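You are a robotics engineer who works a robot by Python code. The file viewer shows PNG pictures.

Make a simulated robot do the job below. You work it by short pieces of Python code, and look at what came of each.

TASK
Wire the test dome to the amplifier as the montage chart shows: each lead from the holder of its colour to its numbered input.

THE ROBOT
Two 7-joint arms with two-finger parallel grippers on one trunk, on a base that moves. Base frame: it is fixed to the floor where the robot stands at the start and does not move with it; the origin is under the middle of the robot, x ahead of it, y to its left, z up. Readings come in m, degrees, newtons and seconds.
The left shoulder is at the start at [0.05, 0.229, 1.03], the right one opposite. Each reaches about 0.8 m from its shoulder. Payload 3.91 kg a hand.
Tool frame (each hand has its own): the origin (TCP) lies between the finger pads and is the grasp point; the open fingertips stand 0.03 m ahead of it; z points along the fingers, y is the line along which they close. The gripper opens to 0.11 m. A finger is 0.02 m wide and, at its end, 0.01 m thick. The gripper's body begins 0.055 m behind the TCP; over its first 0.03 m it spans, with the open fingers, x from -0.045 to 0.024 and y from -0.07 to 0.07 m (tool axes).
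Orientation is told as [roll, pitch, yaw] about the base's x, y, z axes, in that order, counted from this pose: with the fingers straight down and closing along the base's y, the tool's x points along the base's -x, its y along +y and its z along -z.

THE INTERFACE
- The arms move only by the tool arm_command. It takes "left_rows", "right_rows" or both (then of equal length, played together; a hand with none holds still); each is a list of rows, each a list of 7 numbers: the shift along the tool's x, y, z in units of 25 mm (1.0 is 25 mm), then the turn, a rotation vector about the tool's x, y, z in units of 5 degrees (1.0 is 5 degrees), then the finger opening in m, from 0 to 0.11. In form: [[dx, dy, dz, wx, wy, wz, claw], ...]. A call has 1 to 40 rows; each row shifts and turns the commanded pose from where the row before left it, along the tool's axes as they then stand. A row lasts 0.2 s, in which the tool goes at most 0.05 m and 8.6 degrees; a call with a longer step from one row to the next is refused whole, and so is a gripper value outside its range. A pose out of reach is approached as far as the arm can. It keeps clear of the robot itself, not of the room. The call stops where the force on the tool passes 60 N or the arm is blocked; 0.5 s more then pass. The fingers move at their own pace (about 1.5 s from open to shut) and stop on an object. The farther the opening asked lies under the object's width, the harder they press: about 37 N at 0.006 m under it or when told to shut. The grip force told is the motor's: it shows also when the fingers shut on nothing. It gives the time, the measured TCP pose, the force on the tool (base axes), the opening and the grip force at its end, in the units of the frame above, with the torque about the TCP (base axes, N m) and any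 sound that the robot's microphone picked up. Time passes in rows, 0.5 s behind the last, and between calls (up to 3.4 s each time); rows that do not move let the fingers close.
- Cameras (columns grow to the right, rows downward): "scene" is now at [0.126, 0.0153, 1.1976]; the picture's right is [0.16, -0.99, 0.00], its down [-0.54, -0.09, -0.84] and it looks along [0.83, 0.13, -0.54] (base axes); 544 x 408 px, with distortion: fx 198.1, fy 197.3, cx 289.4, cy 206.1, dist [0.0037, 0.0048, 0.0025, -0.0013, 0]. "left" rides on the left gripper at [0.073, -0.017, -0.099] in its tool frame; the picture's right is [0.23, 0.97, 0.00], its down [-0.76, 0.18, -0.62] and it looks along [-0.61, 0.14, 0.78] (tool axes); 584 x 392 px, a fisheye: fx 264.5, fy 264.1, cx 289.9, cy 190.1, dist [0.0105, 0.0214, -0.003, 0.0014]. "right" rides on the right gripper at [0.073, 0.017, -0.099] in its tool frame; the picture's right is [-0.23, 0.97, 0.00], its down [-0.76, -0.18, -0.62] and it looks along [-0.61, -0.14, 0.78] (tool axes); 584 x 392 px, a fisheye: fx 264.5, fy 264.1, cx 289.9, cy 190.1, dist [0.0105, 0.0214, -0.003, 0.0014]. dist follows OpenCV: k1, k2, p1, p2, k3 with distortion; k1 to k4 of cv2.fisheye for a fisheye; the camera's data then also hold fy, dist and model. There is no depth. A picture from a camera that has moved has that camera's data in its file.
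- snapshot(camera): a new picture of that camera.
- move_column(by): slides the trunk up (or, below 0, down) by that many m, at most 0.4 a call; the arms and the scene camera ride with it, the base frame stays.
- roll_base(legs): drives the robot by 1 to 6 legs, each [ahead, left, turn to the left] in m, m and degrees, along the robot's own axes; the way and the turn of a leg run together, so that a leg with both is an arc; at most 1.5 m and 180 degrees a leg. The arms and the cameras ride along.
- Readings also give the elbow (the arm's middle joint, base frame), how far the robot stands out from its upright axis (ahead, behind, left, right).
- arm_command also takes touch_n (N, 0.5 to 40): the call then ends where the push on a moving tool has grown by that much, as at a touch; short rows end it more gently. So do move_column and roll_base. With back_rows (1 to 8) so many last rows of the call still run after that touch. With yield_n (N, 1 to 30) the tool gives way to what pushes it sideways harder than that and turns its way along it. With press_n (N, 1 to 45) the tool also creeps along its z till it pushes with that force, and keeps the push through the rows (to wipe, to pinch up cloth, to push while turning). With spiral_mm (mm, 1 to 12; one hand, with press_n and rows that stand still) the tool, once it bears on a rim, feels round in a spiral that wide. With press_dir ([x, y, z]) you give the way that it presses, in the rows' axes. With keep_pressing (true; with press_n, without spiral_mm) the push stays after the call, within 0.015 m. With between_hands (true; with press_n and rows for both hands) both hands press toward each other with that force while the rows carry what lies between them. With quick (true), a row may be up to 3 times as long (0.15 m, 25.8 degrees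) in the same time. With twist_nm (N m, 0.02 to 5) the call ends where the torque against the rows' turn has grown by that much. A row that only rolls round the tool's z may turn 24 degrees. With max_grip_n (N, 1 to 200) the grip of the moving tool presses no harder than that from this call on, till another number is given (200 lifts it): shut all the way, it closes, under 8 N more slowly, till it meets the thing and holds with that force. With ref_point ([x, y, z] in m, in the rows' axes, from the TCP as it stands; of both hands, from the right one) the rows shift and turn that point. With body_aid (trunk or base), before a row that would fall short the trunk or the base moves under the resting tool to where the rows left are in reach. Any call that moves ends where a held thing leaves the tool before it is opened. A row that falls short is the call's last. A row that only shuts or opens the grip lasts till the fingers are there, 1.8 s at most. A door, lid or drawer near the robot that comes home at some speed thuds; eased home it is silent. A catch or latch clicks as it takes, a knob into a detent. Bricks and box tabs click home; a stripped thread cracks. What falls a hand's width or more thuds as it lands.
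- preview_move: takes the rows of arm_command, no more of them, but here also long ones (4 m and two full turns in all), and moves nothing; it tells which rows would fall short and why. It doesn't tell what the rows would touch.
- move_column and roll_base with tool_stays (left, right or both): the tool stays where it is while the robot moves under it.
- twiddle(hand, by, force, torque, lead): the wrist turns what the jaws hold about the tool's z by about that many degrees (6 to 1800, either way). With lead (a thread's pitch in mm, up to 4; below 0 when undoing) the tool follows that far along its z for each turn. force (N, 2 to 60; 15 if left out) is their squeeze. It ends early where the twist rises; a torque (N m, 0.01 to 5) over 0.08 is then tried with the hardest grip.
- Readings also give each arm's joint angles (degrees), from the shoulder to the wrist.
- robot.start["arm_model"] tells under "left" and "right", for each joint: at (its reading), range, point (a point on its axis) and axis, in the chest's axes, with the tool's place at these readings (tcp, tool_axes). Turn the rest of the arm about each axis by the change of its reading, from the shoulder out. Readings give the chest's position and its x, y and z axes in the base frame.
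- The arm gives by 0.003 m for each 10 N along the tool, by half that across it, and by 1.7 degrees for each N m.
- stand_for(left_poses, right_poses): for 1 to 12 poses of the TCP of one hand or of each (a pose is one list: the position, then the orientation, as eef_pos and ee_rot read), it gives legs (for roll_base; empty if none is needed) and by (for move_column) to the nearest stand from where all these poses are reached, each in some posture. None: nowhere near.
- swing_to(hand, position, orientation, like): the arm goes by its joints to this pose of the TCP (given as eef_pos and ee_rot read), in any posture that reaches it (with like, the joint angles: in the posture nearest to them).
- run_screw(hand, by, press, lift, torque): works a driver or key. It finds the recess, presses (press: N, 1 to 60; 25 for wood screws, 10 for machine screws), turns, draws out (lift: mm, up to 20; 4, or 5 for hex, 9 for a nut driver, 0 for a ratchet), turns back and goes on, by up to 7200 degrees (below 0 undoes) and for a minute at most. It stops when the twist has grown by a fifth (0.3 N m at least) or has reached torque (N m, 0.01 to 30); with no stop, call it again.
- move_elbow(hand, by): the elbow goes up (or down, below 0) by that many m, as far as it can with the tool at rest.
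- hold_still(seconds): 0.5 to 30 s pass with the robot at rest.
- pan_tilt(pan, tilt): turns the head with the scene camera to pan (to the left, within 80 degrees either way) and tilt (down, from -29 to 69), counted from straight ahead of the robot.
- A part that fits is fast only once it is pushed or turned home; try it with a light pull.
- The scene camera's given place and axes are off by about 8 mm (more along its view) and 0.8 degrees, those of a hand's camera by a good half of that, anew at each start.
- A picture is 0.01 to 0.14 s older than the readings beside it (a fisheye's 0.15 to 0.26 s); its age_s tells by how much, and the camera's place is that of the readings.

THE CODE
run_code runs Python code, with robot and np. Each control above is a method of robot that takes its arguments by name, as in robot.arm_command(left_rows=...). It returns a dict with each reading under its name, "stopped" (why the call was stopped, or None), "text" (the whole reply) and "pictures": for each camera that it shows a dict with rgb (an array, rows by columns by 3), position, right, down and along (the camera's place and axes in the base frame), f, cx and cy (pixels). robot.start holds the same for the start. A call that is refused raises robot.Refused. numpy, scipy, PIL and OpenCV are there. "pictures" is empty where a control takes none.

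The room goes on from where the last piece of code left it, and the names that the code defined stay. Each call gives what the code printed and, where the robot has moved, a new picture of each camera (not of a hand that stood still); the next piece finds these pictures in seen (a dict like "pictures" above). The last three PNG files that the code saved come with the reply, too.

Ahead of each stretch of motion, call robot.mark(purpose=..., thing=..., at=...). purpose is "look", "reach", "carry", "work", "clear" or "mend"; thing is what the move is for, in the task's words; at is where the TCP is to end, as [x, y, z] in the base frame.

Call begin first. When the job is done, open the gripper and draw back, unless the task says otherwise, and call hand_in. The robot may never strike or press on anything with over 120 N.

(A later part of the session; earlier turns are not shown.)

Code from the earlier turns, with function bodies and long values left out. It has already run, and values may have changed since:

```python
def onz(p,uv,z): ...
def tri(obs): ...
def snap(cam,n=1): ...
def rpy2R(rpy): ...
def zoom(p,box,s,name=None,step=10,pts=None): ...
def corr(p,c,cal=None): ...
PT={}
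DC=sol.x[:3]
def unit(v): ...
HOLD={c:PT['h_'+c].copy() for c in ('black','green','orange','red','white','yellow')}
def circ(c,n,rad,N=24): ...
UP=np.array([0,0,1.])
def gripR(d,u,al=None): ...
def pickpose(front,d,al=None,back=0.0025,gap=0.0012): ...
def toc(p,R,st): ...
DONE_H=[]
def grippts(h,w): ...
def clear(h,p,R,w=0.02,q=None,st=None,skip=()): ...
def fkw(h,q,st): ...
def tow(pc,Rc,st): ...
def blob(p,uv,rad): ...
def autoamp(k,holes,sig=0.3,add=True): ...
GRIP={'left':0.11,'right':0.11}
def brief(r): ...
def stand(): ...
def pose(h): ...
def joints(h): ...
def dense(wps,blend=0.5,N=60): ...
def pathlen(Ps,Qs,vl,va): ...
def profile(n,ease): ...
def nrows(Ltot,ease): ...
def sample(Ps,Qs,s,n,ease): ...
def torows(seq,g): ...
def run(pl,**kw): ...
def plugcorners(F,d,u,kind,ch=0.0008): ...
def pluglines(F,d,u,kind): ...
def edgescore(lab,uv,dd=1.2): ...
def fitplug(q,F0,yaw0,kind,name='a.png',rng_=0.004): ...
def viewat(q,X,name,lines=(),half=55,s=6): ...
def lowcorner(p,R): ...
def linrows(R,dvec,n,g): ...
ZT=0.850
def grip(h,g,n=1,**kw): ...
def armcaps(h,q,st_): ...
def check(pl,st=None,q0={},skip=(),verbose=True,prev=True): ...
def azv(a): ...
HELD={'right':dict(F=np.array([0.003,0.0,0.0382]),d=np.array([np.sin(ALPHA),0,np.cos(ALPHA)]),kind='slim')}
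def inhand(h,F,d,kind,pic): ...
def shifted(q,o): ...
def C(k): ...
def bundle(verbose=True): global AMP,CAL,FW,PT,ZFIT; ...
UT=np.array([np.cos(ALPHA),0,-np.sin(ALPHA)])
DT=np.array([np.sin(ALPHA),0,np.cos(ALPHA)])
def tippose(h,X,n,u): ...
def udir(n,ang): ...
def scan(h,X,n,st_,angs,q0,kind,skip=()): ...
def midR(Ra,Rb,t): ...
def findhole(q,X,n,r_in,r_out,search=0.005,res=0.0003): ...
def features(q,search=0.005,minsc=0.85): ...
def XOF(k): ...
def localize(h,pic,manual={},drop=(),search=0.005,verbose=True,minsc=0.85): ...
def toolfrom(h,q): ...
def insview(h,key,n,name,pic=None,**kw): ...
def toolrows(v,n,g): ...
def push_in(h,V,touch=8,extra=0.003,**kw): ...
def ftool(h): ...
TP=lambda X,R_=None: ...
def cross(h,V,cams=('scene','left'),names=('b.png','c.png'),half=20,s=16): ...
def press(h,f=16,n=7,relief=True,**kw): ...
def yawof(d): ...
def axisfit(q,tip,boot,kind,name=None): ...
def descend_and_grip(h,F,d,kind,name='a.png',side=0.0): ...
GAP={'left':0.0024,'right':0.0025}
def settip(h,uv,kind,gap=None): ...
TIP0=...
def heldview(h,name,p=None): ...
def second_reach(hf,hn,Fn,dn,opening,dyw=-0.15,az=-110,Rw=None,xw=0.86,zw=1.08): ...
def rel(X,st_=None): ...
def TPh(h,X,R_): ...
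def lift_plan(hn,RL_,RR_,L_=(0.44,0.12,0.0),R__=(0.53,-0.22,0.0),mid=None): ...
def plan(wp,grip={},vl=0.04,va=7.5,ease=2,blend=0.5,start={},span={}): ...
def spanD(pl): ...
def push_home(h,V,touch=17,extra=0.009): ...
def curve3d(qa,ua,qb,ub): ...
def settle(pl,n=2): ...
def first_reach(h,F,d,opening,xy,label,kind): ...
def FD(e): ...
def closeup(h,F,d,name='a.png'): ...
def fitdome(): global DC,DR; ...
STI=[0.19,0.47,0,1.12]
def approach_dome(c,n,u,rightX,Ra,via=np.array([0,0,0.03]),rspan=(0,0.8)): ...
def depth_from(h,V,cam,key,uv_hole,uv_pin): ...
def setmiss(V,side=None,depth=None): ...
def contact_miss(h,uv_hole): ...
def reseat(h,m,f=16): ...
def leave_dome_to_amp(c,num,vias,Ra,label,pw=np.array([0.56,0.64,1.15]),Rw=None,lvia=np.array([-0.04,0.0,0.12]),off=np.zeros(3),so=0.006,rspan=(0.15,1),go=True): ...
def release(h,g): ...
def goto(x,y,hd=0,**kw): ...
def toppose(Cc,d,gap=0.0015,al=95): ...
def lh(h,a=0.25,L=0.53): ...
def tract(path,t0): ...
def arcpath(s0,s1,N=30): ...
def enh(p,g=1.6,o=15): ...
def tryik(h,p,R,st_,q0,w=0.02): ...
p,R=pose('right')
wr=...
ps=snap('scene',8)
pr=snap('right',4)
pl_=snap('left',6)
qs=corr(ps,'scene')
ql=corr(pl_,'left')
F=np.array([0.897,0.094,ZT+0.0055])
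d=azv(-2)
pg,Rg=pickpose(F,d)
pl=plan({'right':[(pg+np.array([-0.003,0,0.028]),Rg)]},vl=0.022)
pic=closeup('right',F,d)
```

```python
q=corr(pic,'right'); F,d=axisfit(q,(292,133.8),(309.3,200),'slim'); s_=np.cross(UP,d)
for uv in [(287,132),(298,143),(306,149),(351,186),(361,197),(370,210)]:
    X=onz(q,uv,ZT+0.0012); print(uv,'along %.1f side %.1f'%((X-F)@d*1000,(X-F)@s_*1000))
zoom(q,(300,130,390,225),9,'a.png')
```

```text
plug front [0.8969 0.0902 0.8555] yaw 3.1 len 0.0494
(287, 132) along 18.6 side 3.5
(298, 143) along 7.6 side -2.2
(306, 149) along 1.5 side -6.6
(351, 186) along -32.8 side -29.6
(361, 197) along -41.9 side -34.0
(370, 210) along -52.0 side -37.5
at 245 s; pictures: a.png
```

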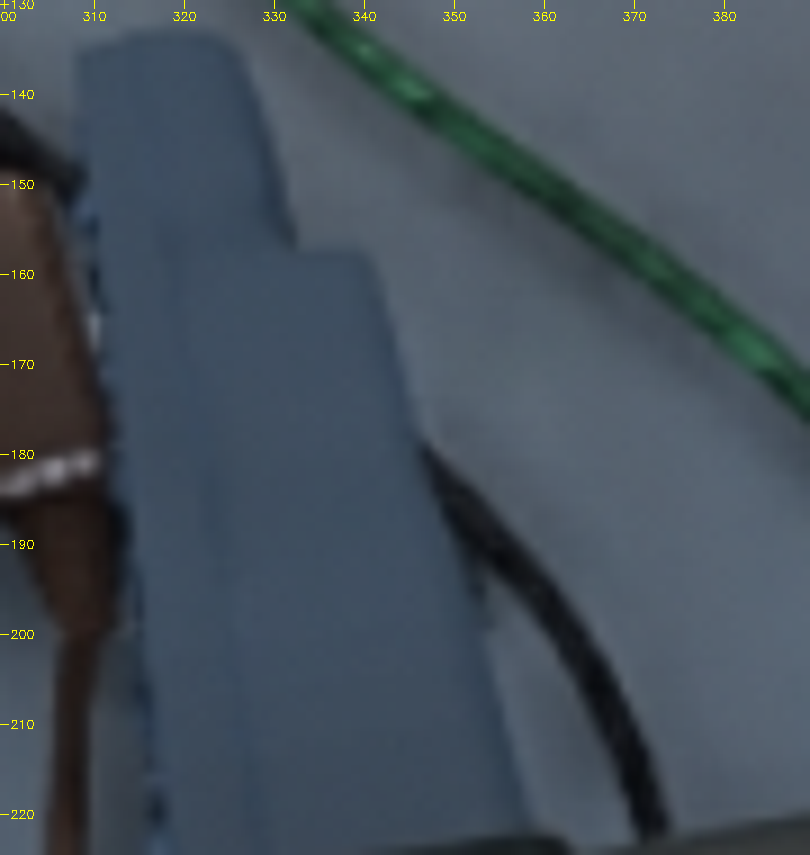

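```python
GRIP['right']=0.018
descend_and_grip('right',F,d,'slim',side=0.001); print(GAP,TIP0)
```

```text
t=248.4 stopped=None base=[0.2988, 0.2078, 0.1] chest=[0.3008, 0.2084, 1.1209]
 left pos=[0.6549, 0.4306, 1.1302] rot=[0.1, 14.7, 0.2] F=[0.6, 0.5, 0.9] M=[-0.03, -0.03, 0.02] w=0.0281 g=0.0 q=[124, 50, -97, 106, 130, -111, 61]
 right pos=[0.864, 0.0937, 0.8797] rot=[0.0, 49.8, -176.5] F=[0.5, 0.0, 0.9] M=[-0.01, -0.03, -0.01] w=0.0184 g=0.2 q=[101, 28, -127, 106, 31, -55, -74]
  >right joints allow a turn about the tool's z of: [340.0, -120.0]
  >a touch in row 11; it went on from row 15
low corner z 0.8528
t=249.2 stopped=None base=[0.2988, 0.2078, 0.1] chest=[0.3008, 0.2084, 1.1209]
 left pos=[0.6549, 0.4306, 1.1302] rot=[0.0, 14.8, 0.2] F=[-0.5, 0.2, -0.3] M=[0.0, -0.02, 0.0] w=0.0281 g=0.0 q=[124, 50, -97, 106, 130, -111, 61]
 right pos=[0.8638, 0.0937, 0.8797] rot=[0.0, 49.8, -176.5] F=[-0.1, 0.0, -0.1] M=[-0.04, 0.01, 0.01] w=0.0108 g=36.7 q=[101, 28, -127, 106, 31, -55, -74]
  >right joints allow a turn about the tool's z of: [340.0, -120.0]
right tip [ 0.0116 -0.0001  0.0511] front [ 0.0026 -0.0001  0.0403]
{'left': 0.0024, 'right': 0.0025} {('left', 'thick'): (287.8, 126), ('right', 'slim'): (284.3, 121.5), ('left', 'slim'): (288.5, 121.5), ('right', 'thick'): (285, 126)}
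at 249 s; pictures: scene, right, a.png
```

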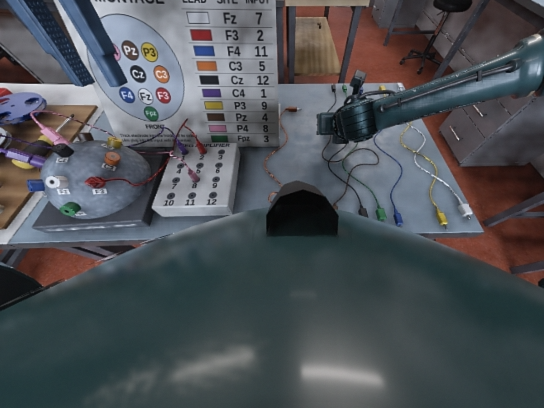

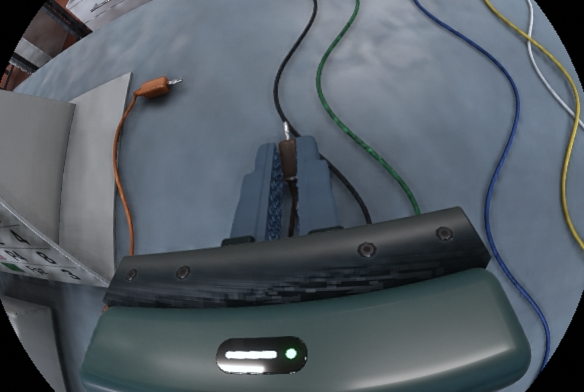

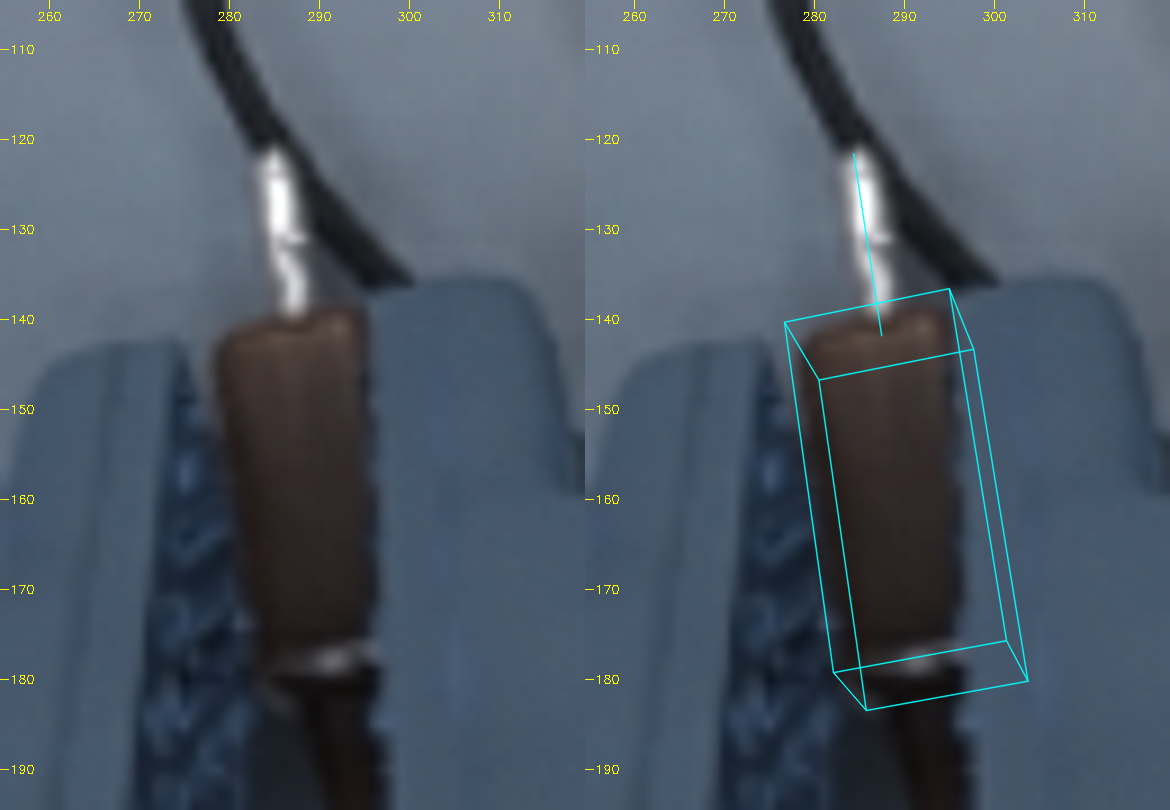

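```python
settip('right',(284.6,121.5),'slim')
pl_=snap('left',4); ql=corr(pl_,'left'); ps=snap('scene',4); qs=corr(ps,'scene')
Fn=np.array([0.597,0.118,ZT+0.007]); dn=azv(180)
viewat(enh(ql,1.3),Fn-dn*0.012,'a.png',pluglines(Fn,dn,UP,'thick'),half=25,s=14)
c='brown'; n=unit(HOLD[c]-DC); print(n, STI)
scan('left',HOLD[c],n,STI,range(-180,180,20),np.array([110,30,-100,90,100,-80,0.]),'thick',('h'+c,))
```

```text
right tip [0.0116 0.0001 0.051 ] front [0.0026 0.0001 0.0403]
box (63, 33, 113, 83) s 14
[0.5544 0.0488 0.8308] [0.19, 0.47, 0, 1.12]
-100 q [  83.   23.  -73.   36.  128. -110.  -59.] m5 wrist [0.83 0.76 1.1 ] cam [0.75 0.76 1.01] {'fing': (0.017, 'dome'), 'body': (0.039, 'hpink'), 'cam': (0.07, 'hpink'), 'arm': (0.081, 'chart')}
-80 q [ 82.  34. -72.  59. 123. -95. -34.] m20 wrist [0.79 0.76 1.13] cam [0.71 0.75 1.04] {'fing': (0.017, 'dome'), 'body': (0.039, 'hpink'), 'cam': (0.07, 'hpink'), 'arm': (0.087, 'hpink')}
-60 q [ 85.  40. -75.  74. 115. -86. -10.] m29 wrist [0.75 0.74 1.15] cam [0.67 0.72 1.06] {'fing': (0.017, 'dome'), 'body': (0.042, 'hpink'), 'cam': (0.069, 'hpurple'), 'arm': (0.093, 'hpink')}
-40 q [ 91.  41. -81.  83. 107. -82.  15.] m33 wrist [0.72 0.7  1.18] cam [0.65 0.68 1.08] {'fing': (0.017, 'dome'), 'body': (0.049, 'hpink'), 'cam': (0.077, 'hpurple'), 'arm': (0.105, 'hpink')}
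-20 q [ 98.  38. -89.  87. 100. -83.  39.] m32 wrist [0.7  0.66 1.19] cam [0.64 0.64 1.09] {'fing': (0.017, 'dome'), 'body': (0.063, 'hpink'), 'cam': (0.102, 'hpurple'), 'arm': (0.119, 'hpink')}
0 q [105.  30. -98.  85.  97. -87.  59.] m28 wrist [0.7  0.61 1.19] cam [0.64 0.59 1.1 ] {'fing': (0.017, 'dome'), 'body': (0.076, 'hpurple'), 'cam': (0.105, 'hblack'), 'arm': (0.125, 'hblack')}
20 q [ 109.   21. -106.   79.   99.  -93.   76.] m22 wrist [0.71 0.56 1.19] cam [0.66 0.54 1.09] {'fing': (0.017, 'dome'), 'body': (0.079, 'hblack'), 'cam': (0.102, 'hred'), 'arm': (0.127, 'hblack')}
40 q [ 109.   10. -113.   67.  102. -102.   88.] m13 wrist [0.74 0.52 1.18] cam [0.68 0.5  1.07] {'fing': (0.017, 'dome'), 'body': (0.082, 'hblack'), 'cam': (0.102, 'hred'), 'arm': (0.133, 'hblack')}
60 q [ 106.   -1. -118.   49.  105. -112.   95.] m3 wrist [0.77 0.49 1.15] cam [0.72 0.48 1.05] {'fing': (0.017, 'dome'), 'body': (0.067, 'chart'), 'cam': (0.092, 'a1'), 'arm': (0.118, 'chart')}
at 249 s; pictures: a.png
```

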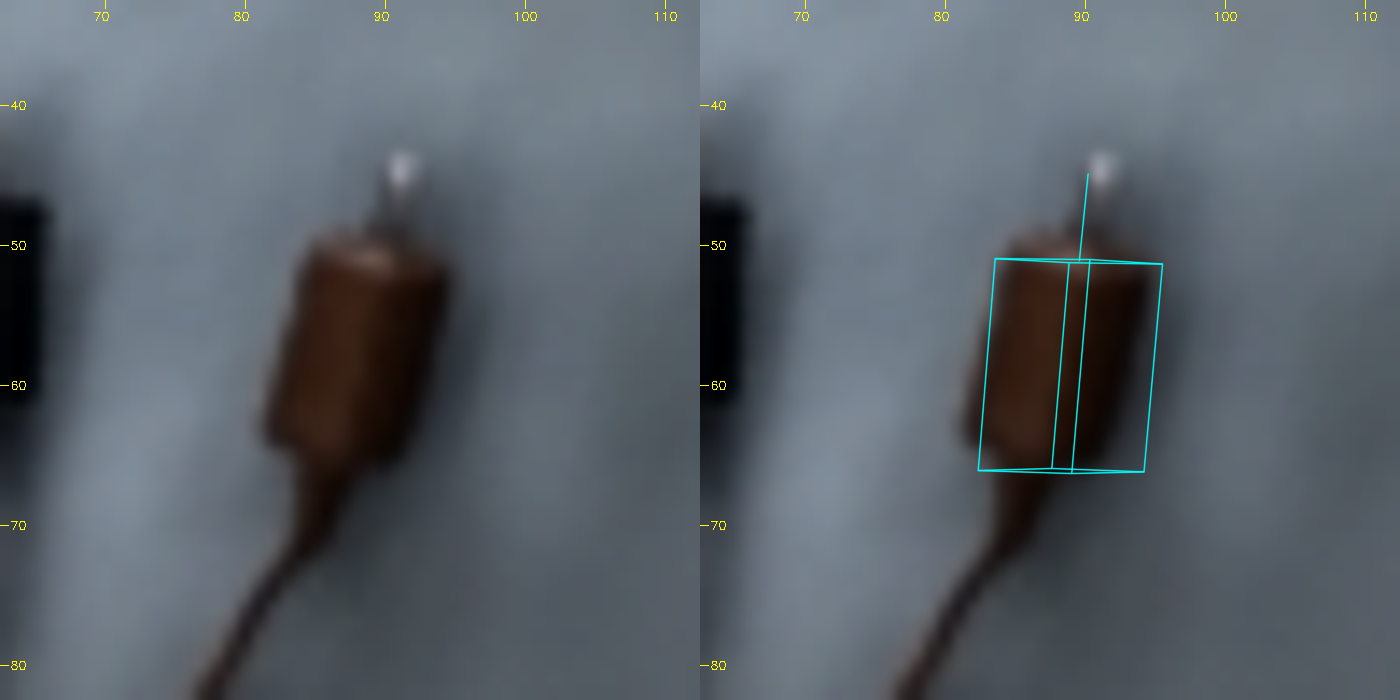

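```python
Fn,dn=axisfit(ql,(91.3,43.5),(84.7,71.5),'thick')
pn,Rn=pickpose(Fn,dn); p,R=pose('right'); pL,RL=pose('left'); Rw=gripR([0,0,-1],azv(-120))
wf=[(p+np.array([-0.01,0,0.07]),R),(np.array([0.86,0.0,1.04]),midR(R,Rw,0.4)),(np.array([0.81,-0.11,1.08]),Rw)]
wn=[(np.array([0.645,Fn[1]+0.14,1.04]),midR(RL,Rn,0.7)),(pn+np.array([0.01,0.02,0.07]),Rn),(pn+np.array([0.003,0,0.028]),Rn)]
pl=plan({'right':wf,'left':wn},grip={'left':0.024},vl=0.03,va=7,span={'left':(0.15,1)}); e=check(pl)
for az in (-180,-165,-150,-130):
    Ra=gripR([0,0,-1],azv(az)); tryik('right',*TPh('right',PT[4]-[0,0,0.014],Ra),STI,[90,30,-90,90,80,-70,60],0.011)
```

```text
plug front [0.5946 0.1181 0.857 ] yaw 168.9 len 0.0459
right rows 25 marg 27 err 0.000 q [ 85.  68. -64.  91. 112. -79. -36.] {'fing': (0.012, 'table', 0), 'body': (0.04, 'table', 0), 'cam': (0.138, 'chart', 0), 'arm': (0.086, 'table', 0)}
left rows 25 marg 6 err 0.000 q [  82.  -12.  -97.   56.  129. -108.   61.] {'fing': (0.029, 'table', 24), 'body': (0.057, 'table', 24), 'cam': (0.156, 'table', 24), 'arm': (0.103, 'table', 24)}
arm-arm 0.116 at 22
preview: every row is in reach
right [0.679 0.452 0.926] [  0. -40.   0.] [ 90.  20. -99. 110.  47. -84.  96.] 0.000 0.0 m 31.0 {'fing': (0.002, 'amp'), 'body': (0.002, 'hred'), 'cam': (0.034, 'hred'), 'arm': (0.047, 'hred')}
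right [0.68  0.446 0.926] [  0. -40.  15.] [ 82.  27. -91. 113.  43. -77.  76.] 0.000 0.0 m 31.0 {'fing': (0.002, 'amp'), 'body': (0.027, 'hred'), 'cam': (0.054, 'amp'), 'arm': (0.071, 'hred')}
right [0.682 0.44  0.926] [ -0. -40.  30.] [ 75.  33. -83. 114.  47. -69.  54.] 0.000 0.0 m 30.0 {'fing': (0.002, 'amp'), 'body': (0.029, 'a8'), 'cam': (0.044, 'amp'), 'arm': (0.077, 'a8')}
right [0.688 0.434 0.926] [  0. -40.  50.] [ 69.  37. -74. 109.  61. -61.  21.] 0.000 0.0 m 35.0 {'fing': (0.002, 'amp'), 'body': (0.027, 'a8'), 'cam': (0.04, 'amp'), 'arm': (0.074, 'a8')}
at 249 s; pictures: scene
```

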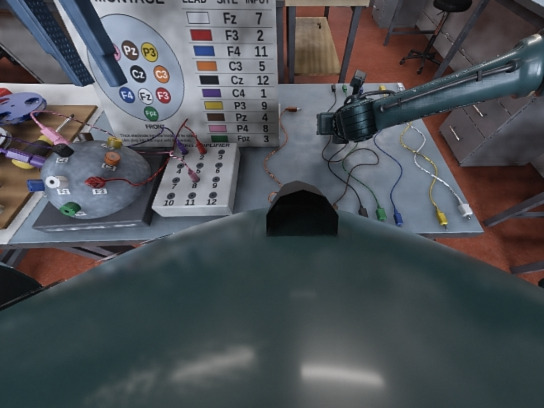

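```python
robot.mark(purpose="reach",thing="brown lead's electrode",at=pn.round(3).tolist())
r=run(settle(pl,1)); pic=closeup('left',Fn,dn)
```

```text
t=254.8 stopped=None base=[0.2988, 0.2078, 0.1] chest=[0.3, 0.2089, 1.1194]
 left pos=[0.6314, 0.1134, 0.9068] rot=[-0.1, 49.8, -11.1] F=[0.2, -0.3, -1.5] M=[-0.02, -0.02, 0.01] w=0.0237 g=0.0 q=[88, -13, -106, 56, 138, -104, 57]
 right pos=[0.8108, -0.1104, 1.0805] rot=[-0.3, -40.1, 60.3] F=[-0.4, 0.2, 0.0] M=[-0.01, 0.0, -0.01] w=0.0108 g=37.5 q=[118, 69, -107, 91, 126, -68, -42]
  >left joints allow a turn about the tool's z of: [230.0, -120.0]
  >right joints allow a turn about the tool's z of: [220.0, -130.0]
at 255 s; pictures: scene, right, left, a.png
```

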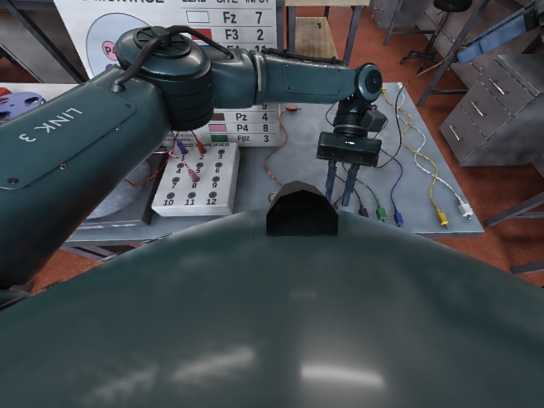

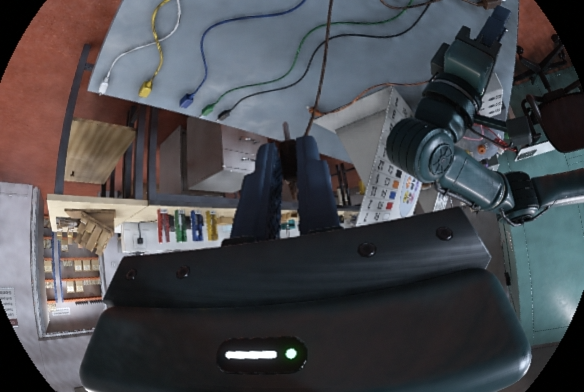

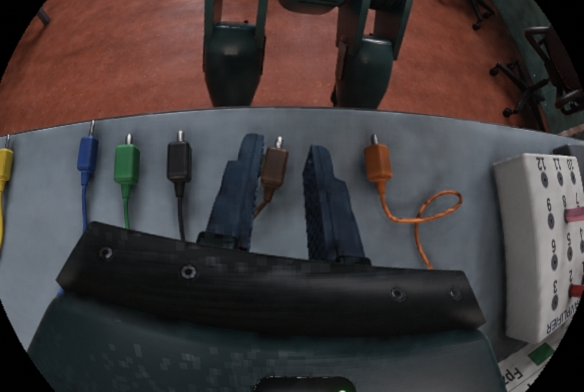

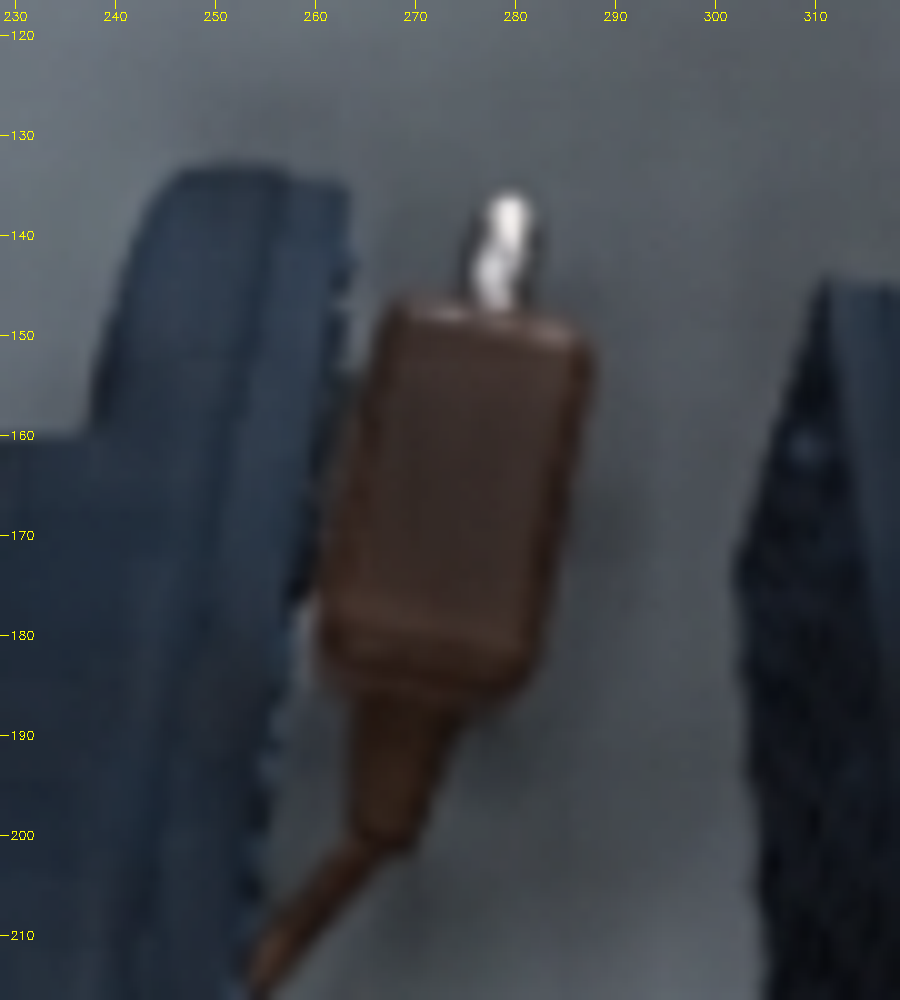

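```python
Fn,dn=axisfit(corr(pic,'left'),(279.6,135.6),(266.7,201),'thick')
descend_and_grip('left',Fn,dn,'thick')
```

```text
plug front [0.5939 0.118  0.857 ] yaw 166.8 len 0.0457
t=258.1 stopped=None base=[0.2988, 0.2078, 0.1] chest=[0.3013, 0.2088, 1.1268]
 left pos=[0.6243, 0.1106, 0.877] rot=[0.0, 49.9, -13.0] F=[-0.1, 0.3, -0.3] M=[0.02, 0.01, 0.01] w=0.0237 g=0.0 q=[83, -15, -108, 53, 135, -103, 54]
 right pos=[0.8107, -0.1103, 1.0804] rot=[-0.2, -40.0, 59.9] F=[-0.4, 1.3, 0.9] M=[0.0, 0.03, 0.04] w=0.0108 g=37.4 q=[118, 70, -107, 92, 125, -67, -42]
  >left joints allow a turn about the tool's z of: [230.0, -130.0]
  >a touch in row 11; it went on from row 15
low corner z 0.8498
t=258.9 stopped=None base=[0.2988, 0.2078, 0.1] chest=[0.3013, 0.2088, 1.1268]
 left pos=[0.6237, 0.1102, 0.878] rot=[0.0, 49.9, -13.0] F=[0.0, 0.2, -0.6] M=[0.03, -0.01, 0.0] w=0.014 g=37.6 q=[83, -15, -108, 53, 135, -103, 54]
 right pos=[0.8107, -0.1104, 1.0803] rot=[-0.1, -40.0, 59.9] F=[-0.1, 0.1, 0.0] M=[-0.03, 0.01, -0.01] w=0.0108 g=36.9 q=[117, 70, -107, 92, 125, -67, -42]
  >left joints allow a turn about the tool's z of: [230.0, -130.0]
left tip [0.0099 0.0001 0.0466] front [0.0035 0.0001 0.039 ]
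at 259 s; pictures: scene, left, a.png
```

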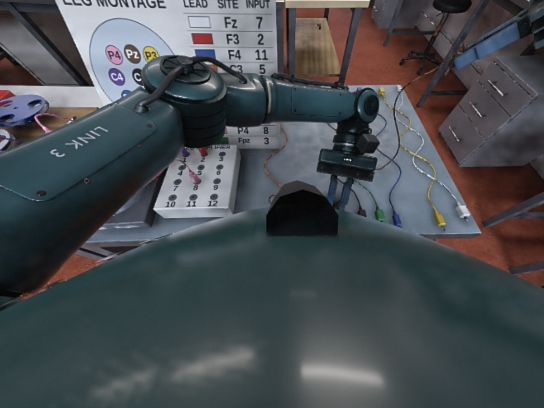

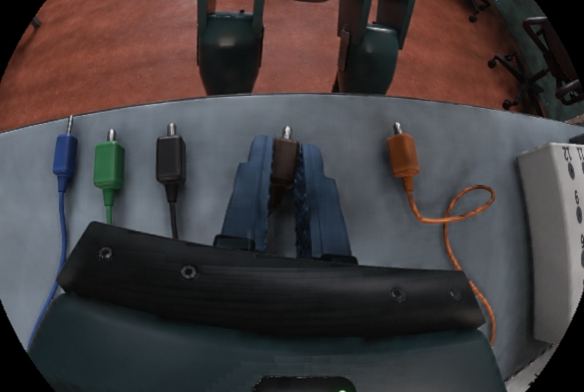

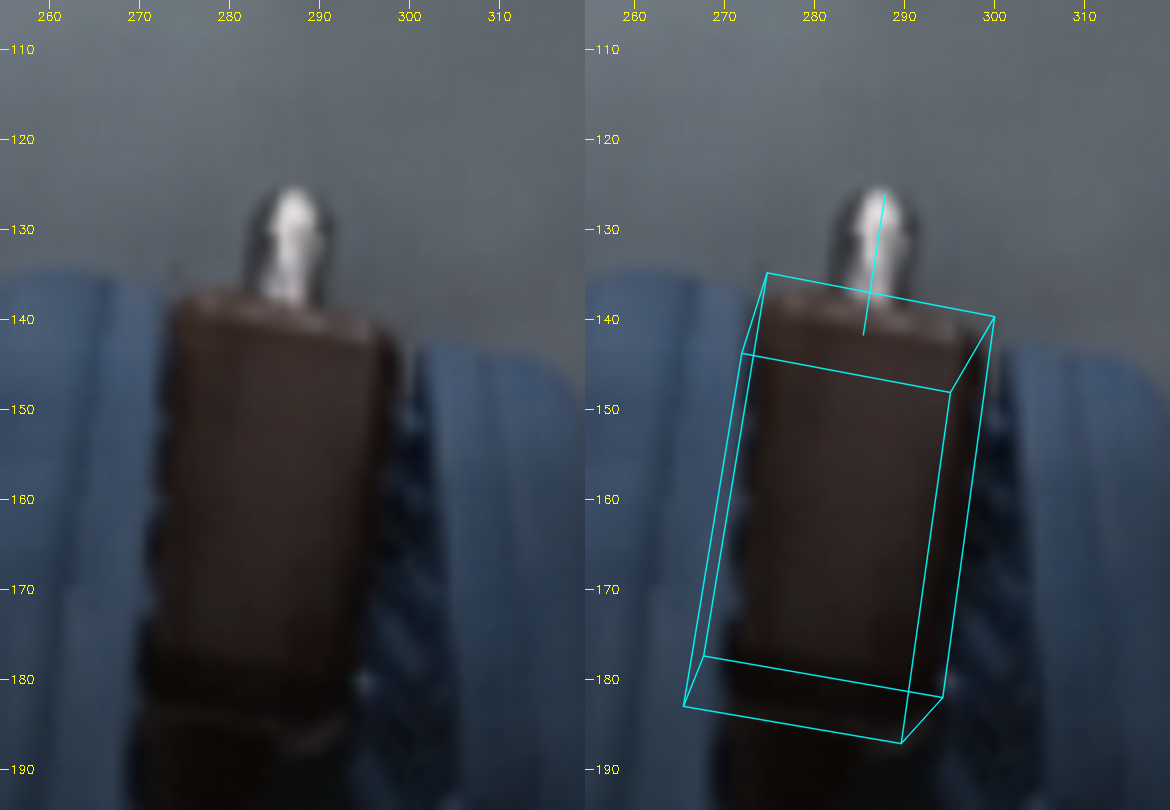

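```python
settip('left',(287.4,125.5),'thick')
c='brown'; n=unit(HOLD[c]-DC); u=udir(n,-10); Ra=gripR([0,0,-1],azv(-158))
pl=lift_plan('left',gripR(-n,u),Ra,L_=(0.44,0.10,0),R__=(0.50,-0.19,0)); e=check(pl); spanD(pl)
for h in e:
    s=pl['seq'][h][-1]; p2,R2=tow(*toc(*s,stand()),STI); print(h,p2.round(3),clear(h,p2,R2,0.014,e[h],STI))
```

```text
left tip [ 0.0101 -0.0002  0.0468] front [ 0.0037 -0.0002  0.0392]
turn [  9.1513 -56.8948  -7.174 ]
left rows 16 marg 5 err 0.000 q [125.  31. -93.  92. 117. -95.  60.] {'fing': (0.01, 'table', 0), 'body': (0.037, 'table', 0), 'cam': (0.137, 'table', 0), 'arm': (0.083, 'table', 0)}
right rows 16 marg 31 err 0.000 q [113.  57. -80. 113.  90. -79.  37.] {'fing': (0.204, 'table', 0), 'body': (0.26, 'table', 0), 'cam': (0.242, 'table', 0), 'arm': (0.248, 'table', 4)}
arm-arm 0.094 at 2
preview: every row is in reach
plug distance [0.36 0.36 0.35 0.33 0.31 0.31 0.3  0.29 0.29 0.28 0.28 0.28 0.28 0.28 0.29 0.29 0.3 ]
left [0.635 0.575 1.167] {'fing': (0.154, 'hblack'), 'body': (0.234, 'hpurple'), 'cam': (0.276, 'hred'), 'arm': (0.285, 'hblack')}
right [0.668 0.271 1.167] {'fing': (0.236, 'a8'), 'body': (0.286, 'a8'), 'cam': (0.297, 'amp'), 'arm': (0.323, 'table')}
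at 259 s; pictures: scene
```

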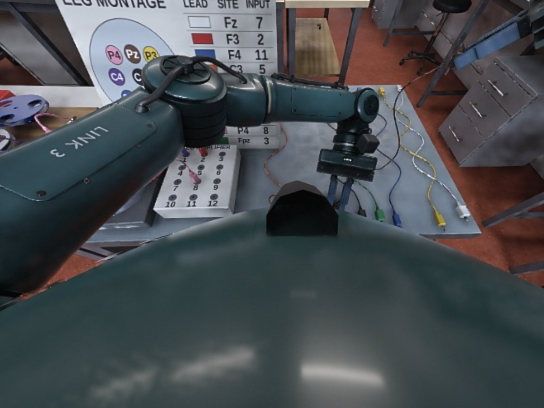

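```python
robot.mark(purpose="carry",thing="brown lead's electrode to holder Pz",at=tippose('left',HOLD[c],n,u)[0].round(3).tolist())
r=run(pl); r=goto(*STI[:3])
```

```text
t=262.5 stopped=None base=[0.2988, 0.2078, 0.1] chest=[0.3015, 0.2092, 1.1195]
 left pos=[0.7485, 0.3152, 1.1743] rot=[-5.3, -6.7, -2.5] F=[0.0, 0.7, -0.6] M=[0.02, -0.01, -0.03] w=0.014 g=36.9 q=[125, 31, -93, 90, 117, -96, 59]
 right pos=[0.7796, 0.0104, 1.1736] rot=[0.0, -40.0, 21.9] F=[0.2, -0.1, -0.4] M=[-0.01, -0.03, -0.02] w=0.0108 g=36.5 q=[137, 56, -108, 112, 99, -67, 36]
  >left joints allow a turn about the tool's z of: [230.0, -140.0]
  >right joints allow a turn about the tool's z of: [140.0, -200.0]
t=265.3 stopped=None base=[0.194, 0.4685, 0.1] chest=[0.1932, 0.4699, 1.1215]
 left pos=[0.6409, 0.5728, 1.1742] rot=[-5.7, -6.6, -2.7] F=[-0.7, 0.8, 0.4] M=[-0.05, -0.01, 0.04] w=0.014 g=36.9 q=[125, 31, -93, 90, 118, -96, 59]
 right pos=[0.6704, 0.2686, 1.1727] rot=[-0.1, -40.0, 21.8] F=[-0.1, -0.1, 0.3] M=[-0.03, -0.02, 0.05] w=0.0108 g=37.1 q=[137, 56, -108, 112, 99, -67, 36]
at 265 s; pictures: scene, right, left
```

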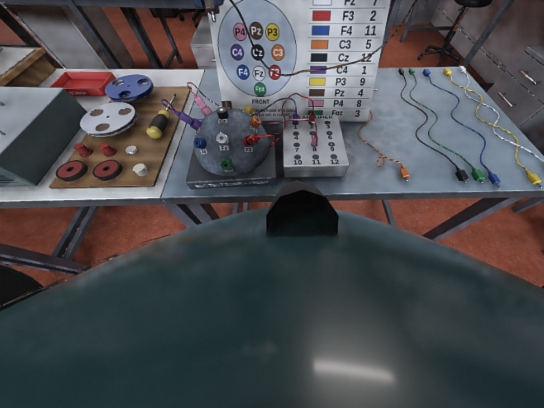

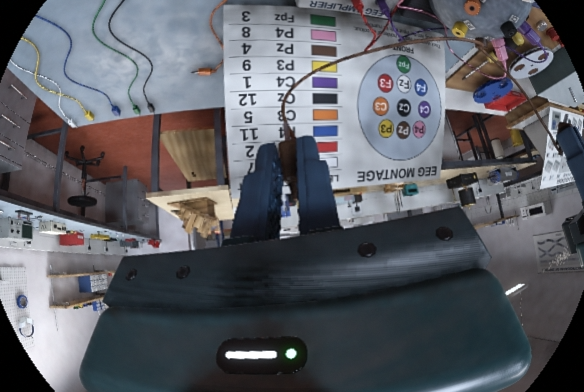

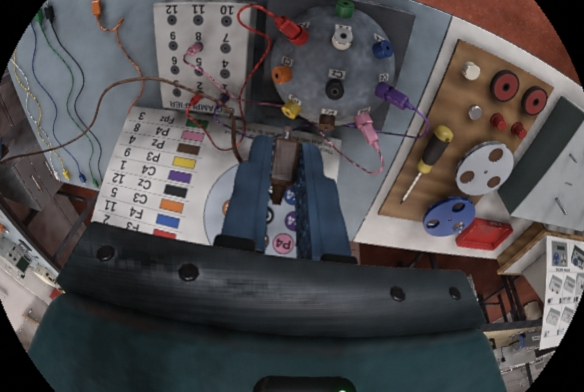

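```python
r=approach_dome(c,n,u,[0.72,0.36,1.10],Ra)
V=insview('left','h_'+c,n,'a.png',minsc=0.75)
```

```text
left rows 10 marg 19 err 0.000 q [103.  34. -93.  85.  99. -86.  48.] {'fing': (0.021, 'hbrown', 9), 'body': (0.083, 'hpink', 9), 'cam': (0.118, 'hblack', 9), 'arm': (0.139, 'hpink', 9)}
right rows 10 marg 32 err 0.000 q [112.  43. -84. 109.  83. -76.  47.] {'fing': (0.194, 'a8', 7), 'body': (0.235, 'hred', 7), 'cam': (0.254, 'a8', 7), 'arm': (0.297, 'a8', 7)}
arm-arm 0.160 at 7
preview: every row is in reach
plug distance [0.3  0.29 0.29 0.28 0.28 0.27 0.27 0.27 0.28 0.28 0.28]
t=268.6 stopped=None base=[0.1942, 0.468, 0.1] chest=[0.1936, 0.4683, 1.1206]
 left pos=[0.7307, 0.615, 1.0216] rot=[-5.6, -6.6, -2.7] F=[-0.8, 0.5, 0.2] M=[-0.03, -0.03, 0.0] w=0.014 g=36.9 q=[108, 34, -102, 85, 104, -82, 47]
 right pos=[0.6976, 0.3548, 1.1448] rot=[0.0, -40.1, 21.7] F=[-0.8, 0.0, 0.3] M=[0.01, -0.02, 0.01] w=0.0108 g=36.8 q=[132, 41, -109, 109, 93, -61, 48]
  >left joints allow a turn about the tool's z of: [220.0, -130.0]
  >right joints allow a turn about the tool's z of: [120.0, -220.0]
left off mm [-0.7 -0.8 -0.6] [-0.14  0.03  0.12] {3: [0.0, -0.3], 4: [0.1, 0.0], 5: [-0.3, 0.7], 6: [0.1, -0.1], 'h_orange': [-0.0, 0.0], 'h_yellow': [0.1, 0.4], 'h_brown': [-0.0, -0.7]}
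box (248, 80, 328, 160) s 8
standoff 0.0077 miss side 0.3 depth -1.3 tilt 0.2
at 269 s; pictures: scene, right, left, a.png
```

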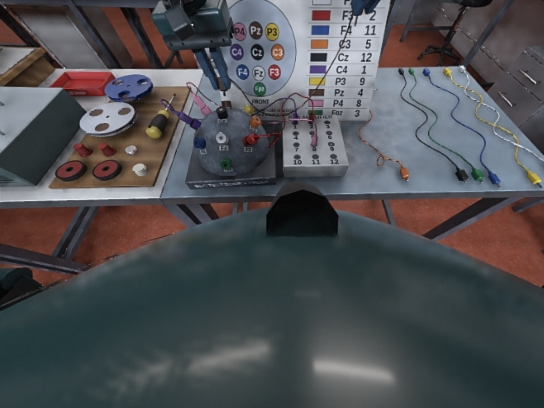

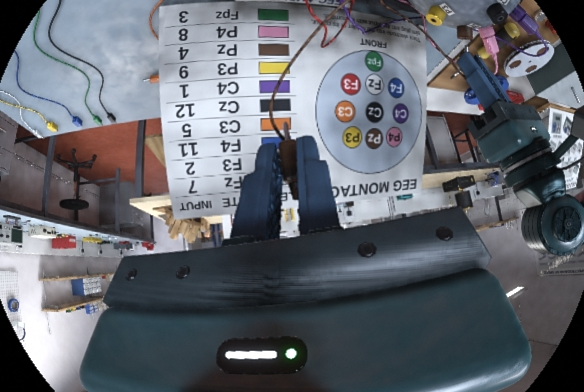

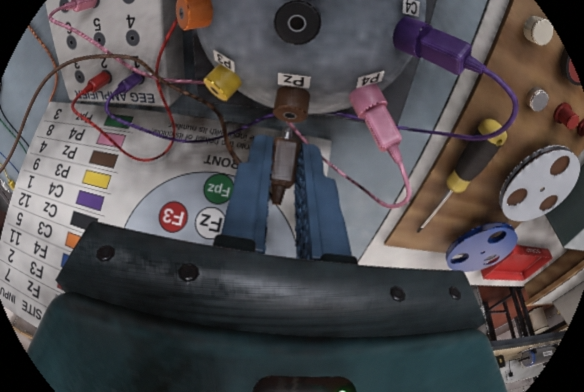

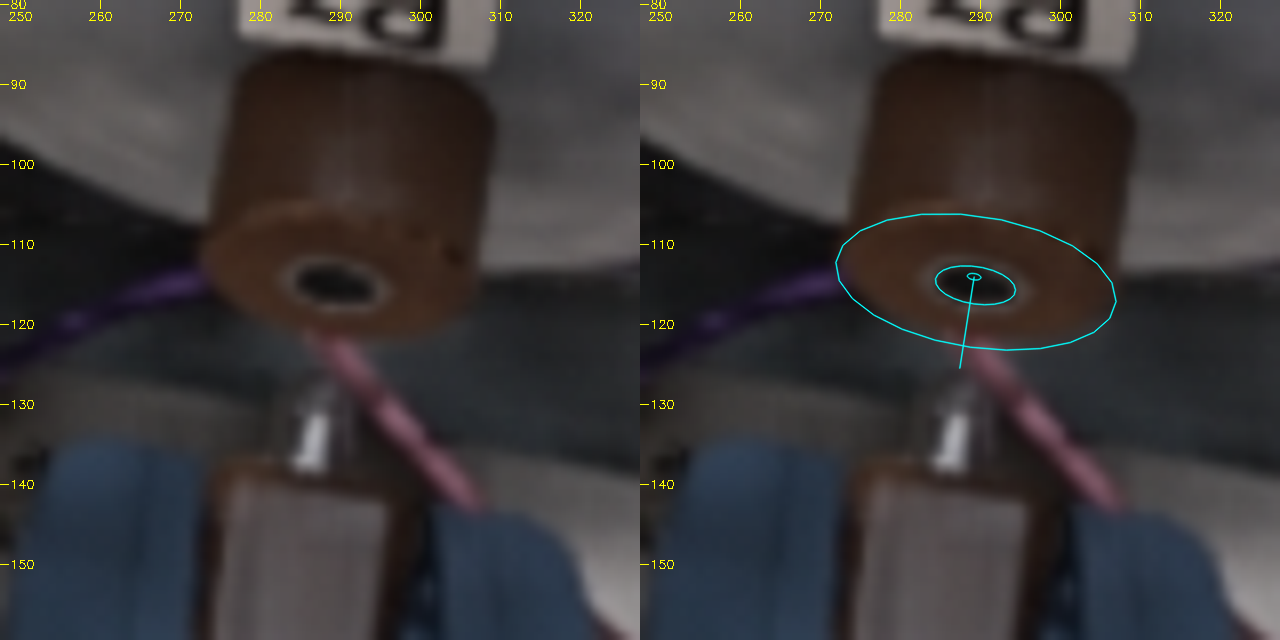

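```python
prr=snap('right',6); q,_,_=localize('right',prr,minsc=0.7)
viewat(enh(q,1.6,5),V['T'],'b.png',pluglines(V['p']+V['R']@HELD['left']['F'],V['R']@DT,V['R']@UT,'thick')+[circ(XOF('h_brown'),n,0.0105),circ(XOF('h_brown'),n,0.003)],half=20,s=16)
```

```text
right off mm [-0.7 -0.3 -1. ] [-0.13  0.11  0.06] {'h_yellow': [-0.0, -0.1], 'h_brown': [0.0, -0.2]}
box (445, 23, 485, 63) s 16
at 269 s; pictures: b.png
```

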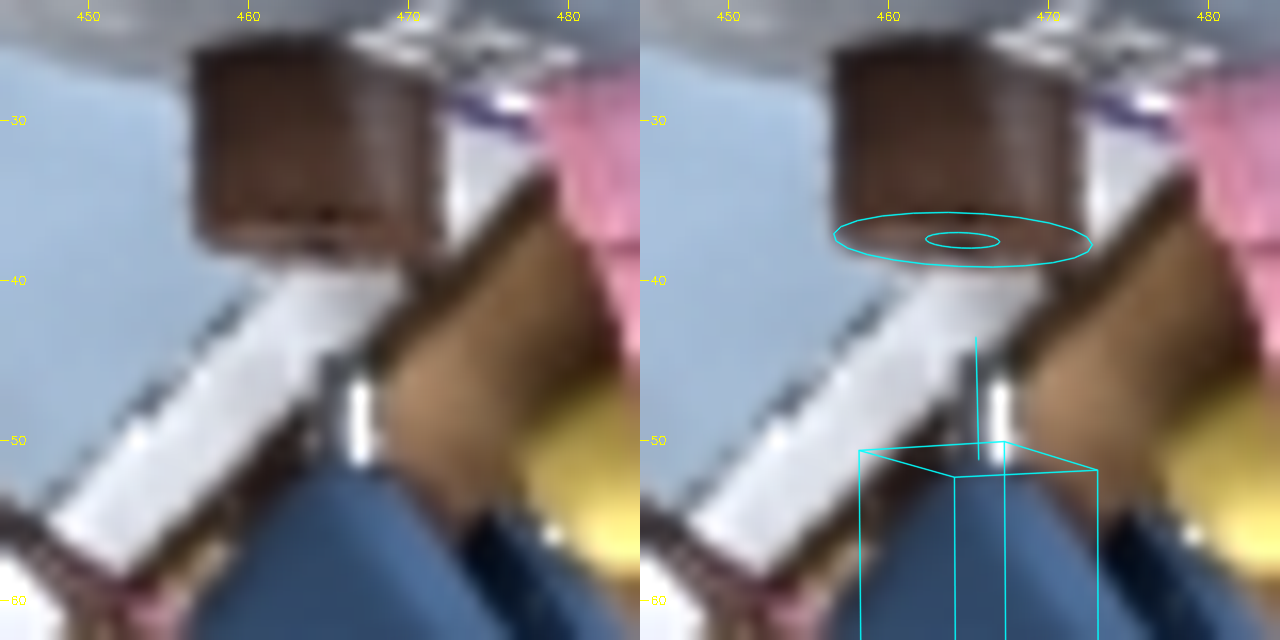

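```python
depth_from('left',V,'right','h_brown',(464.6,37.6),(466.2,48))
setmiss(V,depth=-1.9)
robot.mark(purpose="work",thing="brown lead's electrode into holder Pz",at=tippose('left',HOLD[c]-n*0.01,n,u)[0].round(3).tolist())
r=push_home('left',V,touch=16,extra=0.012)
V2=insview('left','h_'+c,n,'a.png',minsc=0.75,drop=('h_'+c,))
```

```text
px/mm depth 0.64 side 0.42 -> depth -2.1 mm
t=272.9 stopped=stopped in row 19 (left hand): the force on the tool changed by as much as was asked; the commanded pose now lies on the row's line, as far along as the tool got base=[0.1922, 0.468, -0.2] chest=[0.1936, 0.468, 1.1205]
 left pos=[0.7216, 0.6151, 1.0056] rot=[-5.9, -7.1, -2.7] F=[0.8, -2.9, 0.1] M=[-0.08, -0.07, -0.02] w=0.014 g=37.5 q=[107, 35, -102, 89, 102, -80, 49]
 right pos=[0.6975, 0.3544, 1.1449] rot=[0.0, -40.1, 21.7] F=[-0.1, -0.2, 0.5] M=[-0.06, 0.03, 0.01] w=0.0108 g=37.2 q=[132, 41, -109, 109, 93, -61, 48]
  >left joints allow a turn about the tool's z of: [220.0, -140.0]
  >heard: snap
  >stopped in row 19 (left hand): the force on the tool changed by as much as was asked; the commanded pose now lies on the row's line, as far along as the tool got
force along pin 0.4 side -2.8 depth -0.9
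left off mm [ 0.5 -0.6 -0. ] [ 0.05 -0.04 -0.02] {3: [-0.1, 0.1], 4: [-0.1, 0.2], 5: [0.1, 0.0], 6: [0.2, -0.7], 7: [-0.0, 0.2], 'h_orange': [-0.1, -0.0]}
box (246, 92, 326, 172) s 8
standoff -0.0093 miss side -0.2 depth 0.4 tilt 0.6
at 273 s; pictures: scene, left, a.png
```

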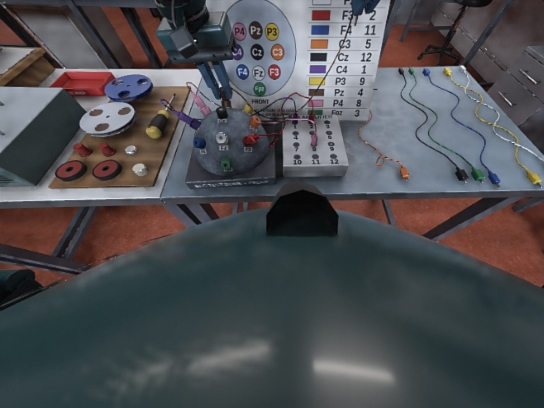

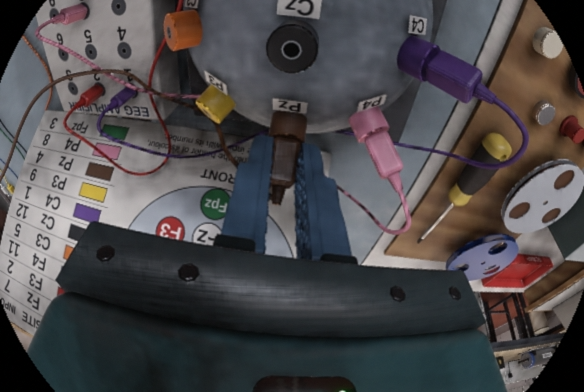

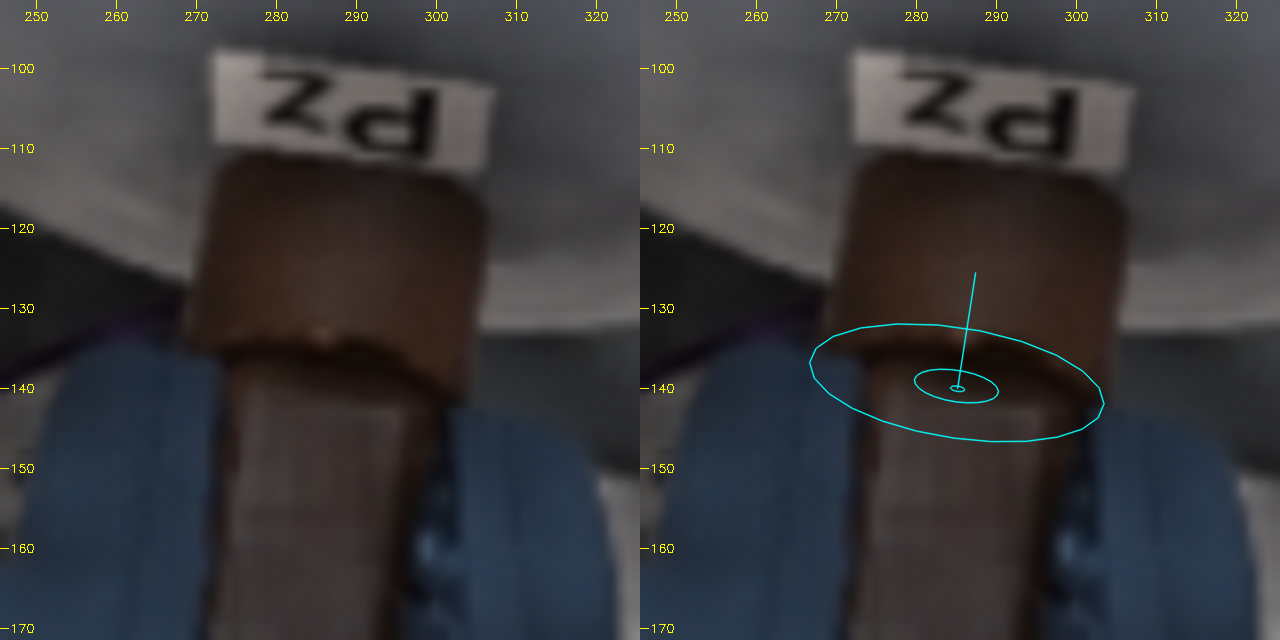

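```python
DONE_H.append('brown')
pl_=snap('left',4); ps=snap('scene',6); ql,_,_=localize('left',pl_,minsc=0.75,drop=('h_brown',)); qs,_,_=localize('scene',ps,minsc=0.75)
zoom(enh(ql,1.5,5),(0,0,250,190),6,'a.png'); zoom(enh(qs,1.4,5),(215,50,355,175),10,'b.png')
```

```text
left off mm [ 0.5 -0.6 -0. ] [ 0.05 -0.05 -0.02] {3: [-0.1, 0.1], 4: [-0.1, 0.2], 5: [0.1, 0.0], 6: [0.2, -0.7], 7: [-0.0, 0.2], 'h_orange': [-0.1, -0.0]}
scene off mm [ 0.1  0.1 -0.3] [-0.02  0.02  0.01] {3: [0.0, 0.0], 4: [-0.0, 0.0], 5: [0.4, 0.1], 6: [-0.0, -0.1], 7: [-0.0, -0.1], 9: [-0.1, 0.1], 10: [-0.1, -0.0], 11: [-0.1, 0.0], 12: [-0.1, -0.1], 'h_green': [-0.3, -0.1], 'h_orange': [-0.2, -0.1], 'h_white': [0.0, 0.2], 'h_blue': [0.3, 0.1]}
at 273 s; pictures: a.png, b.png
```

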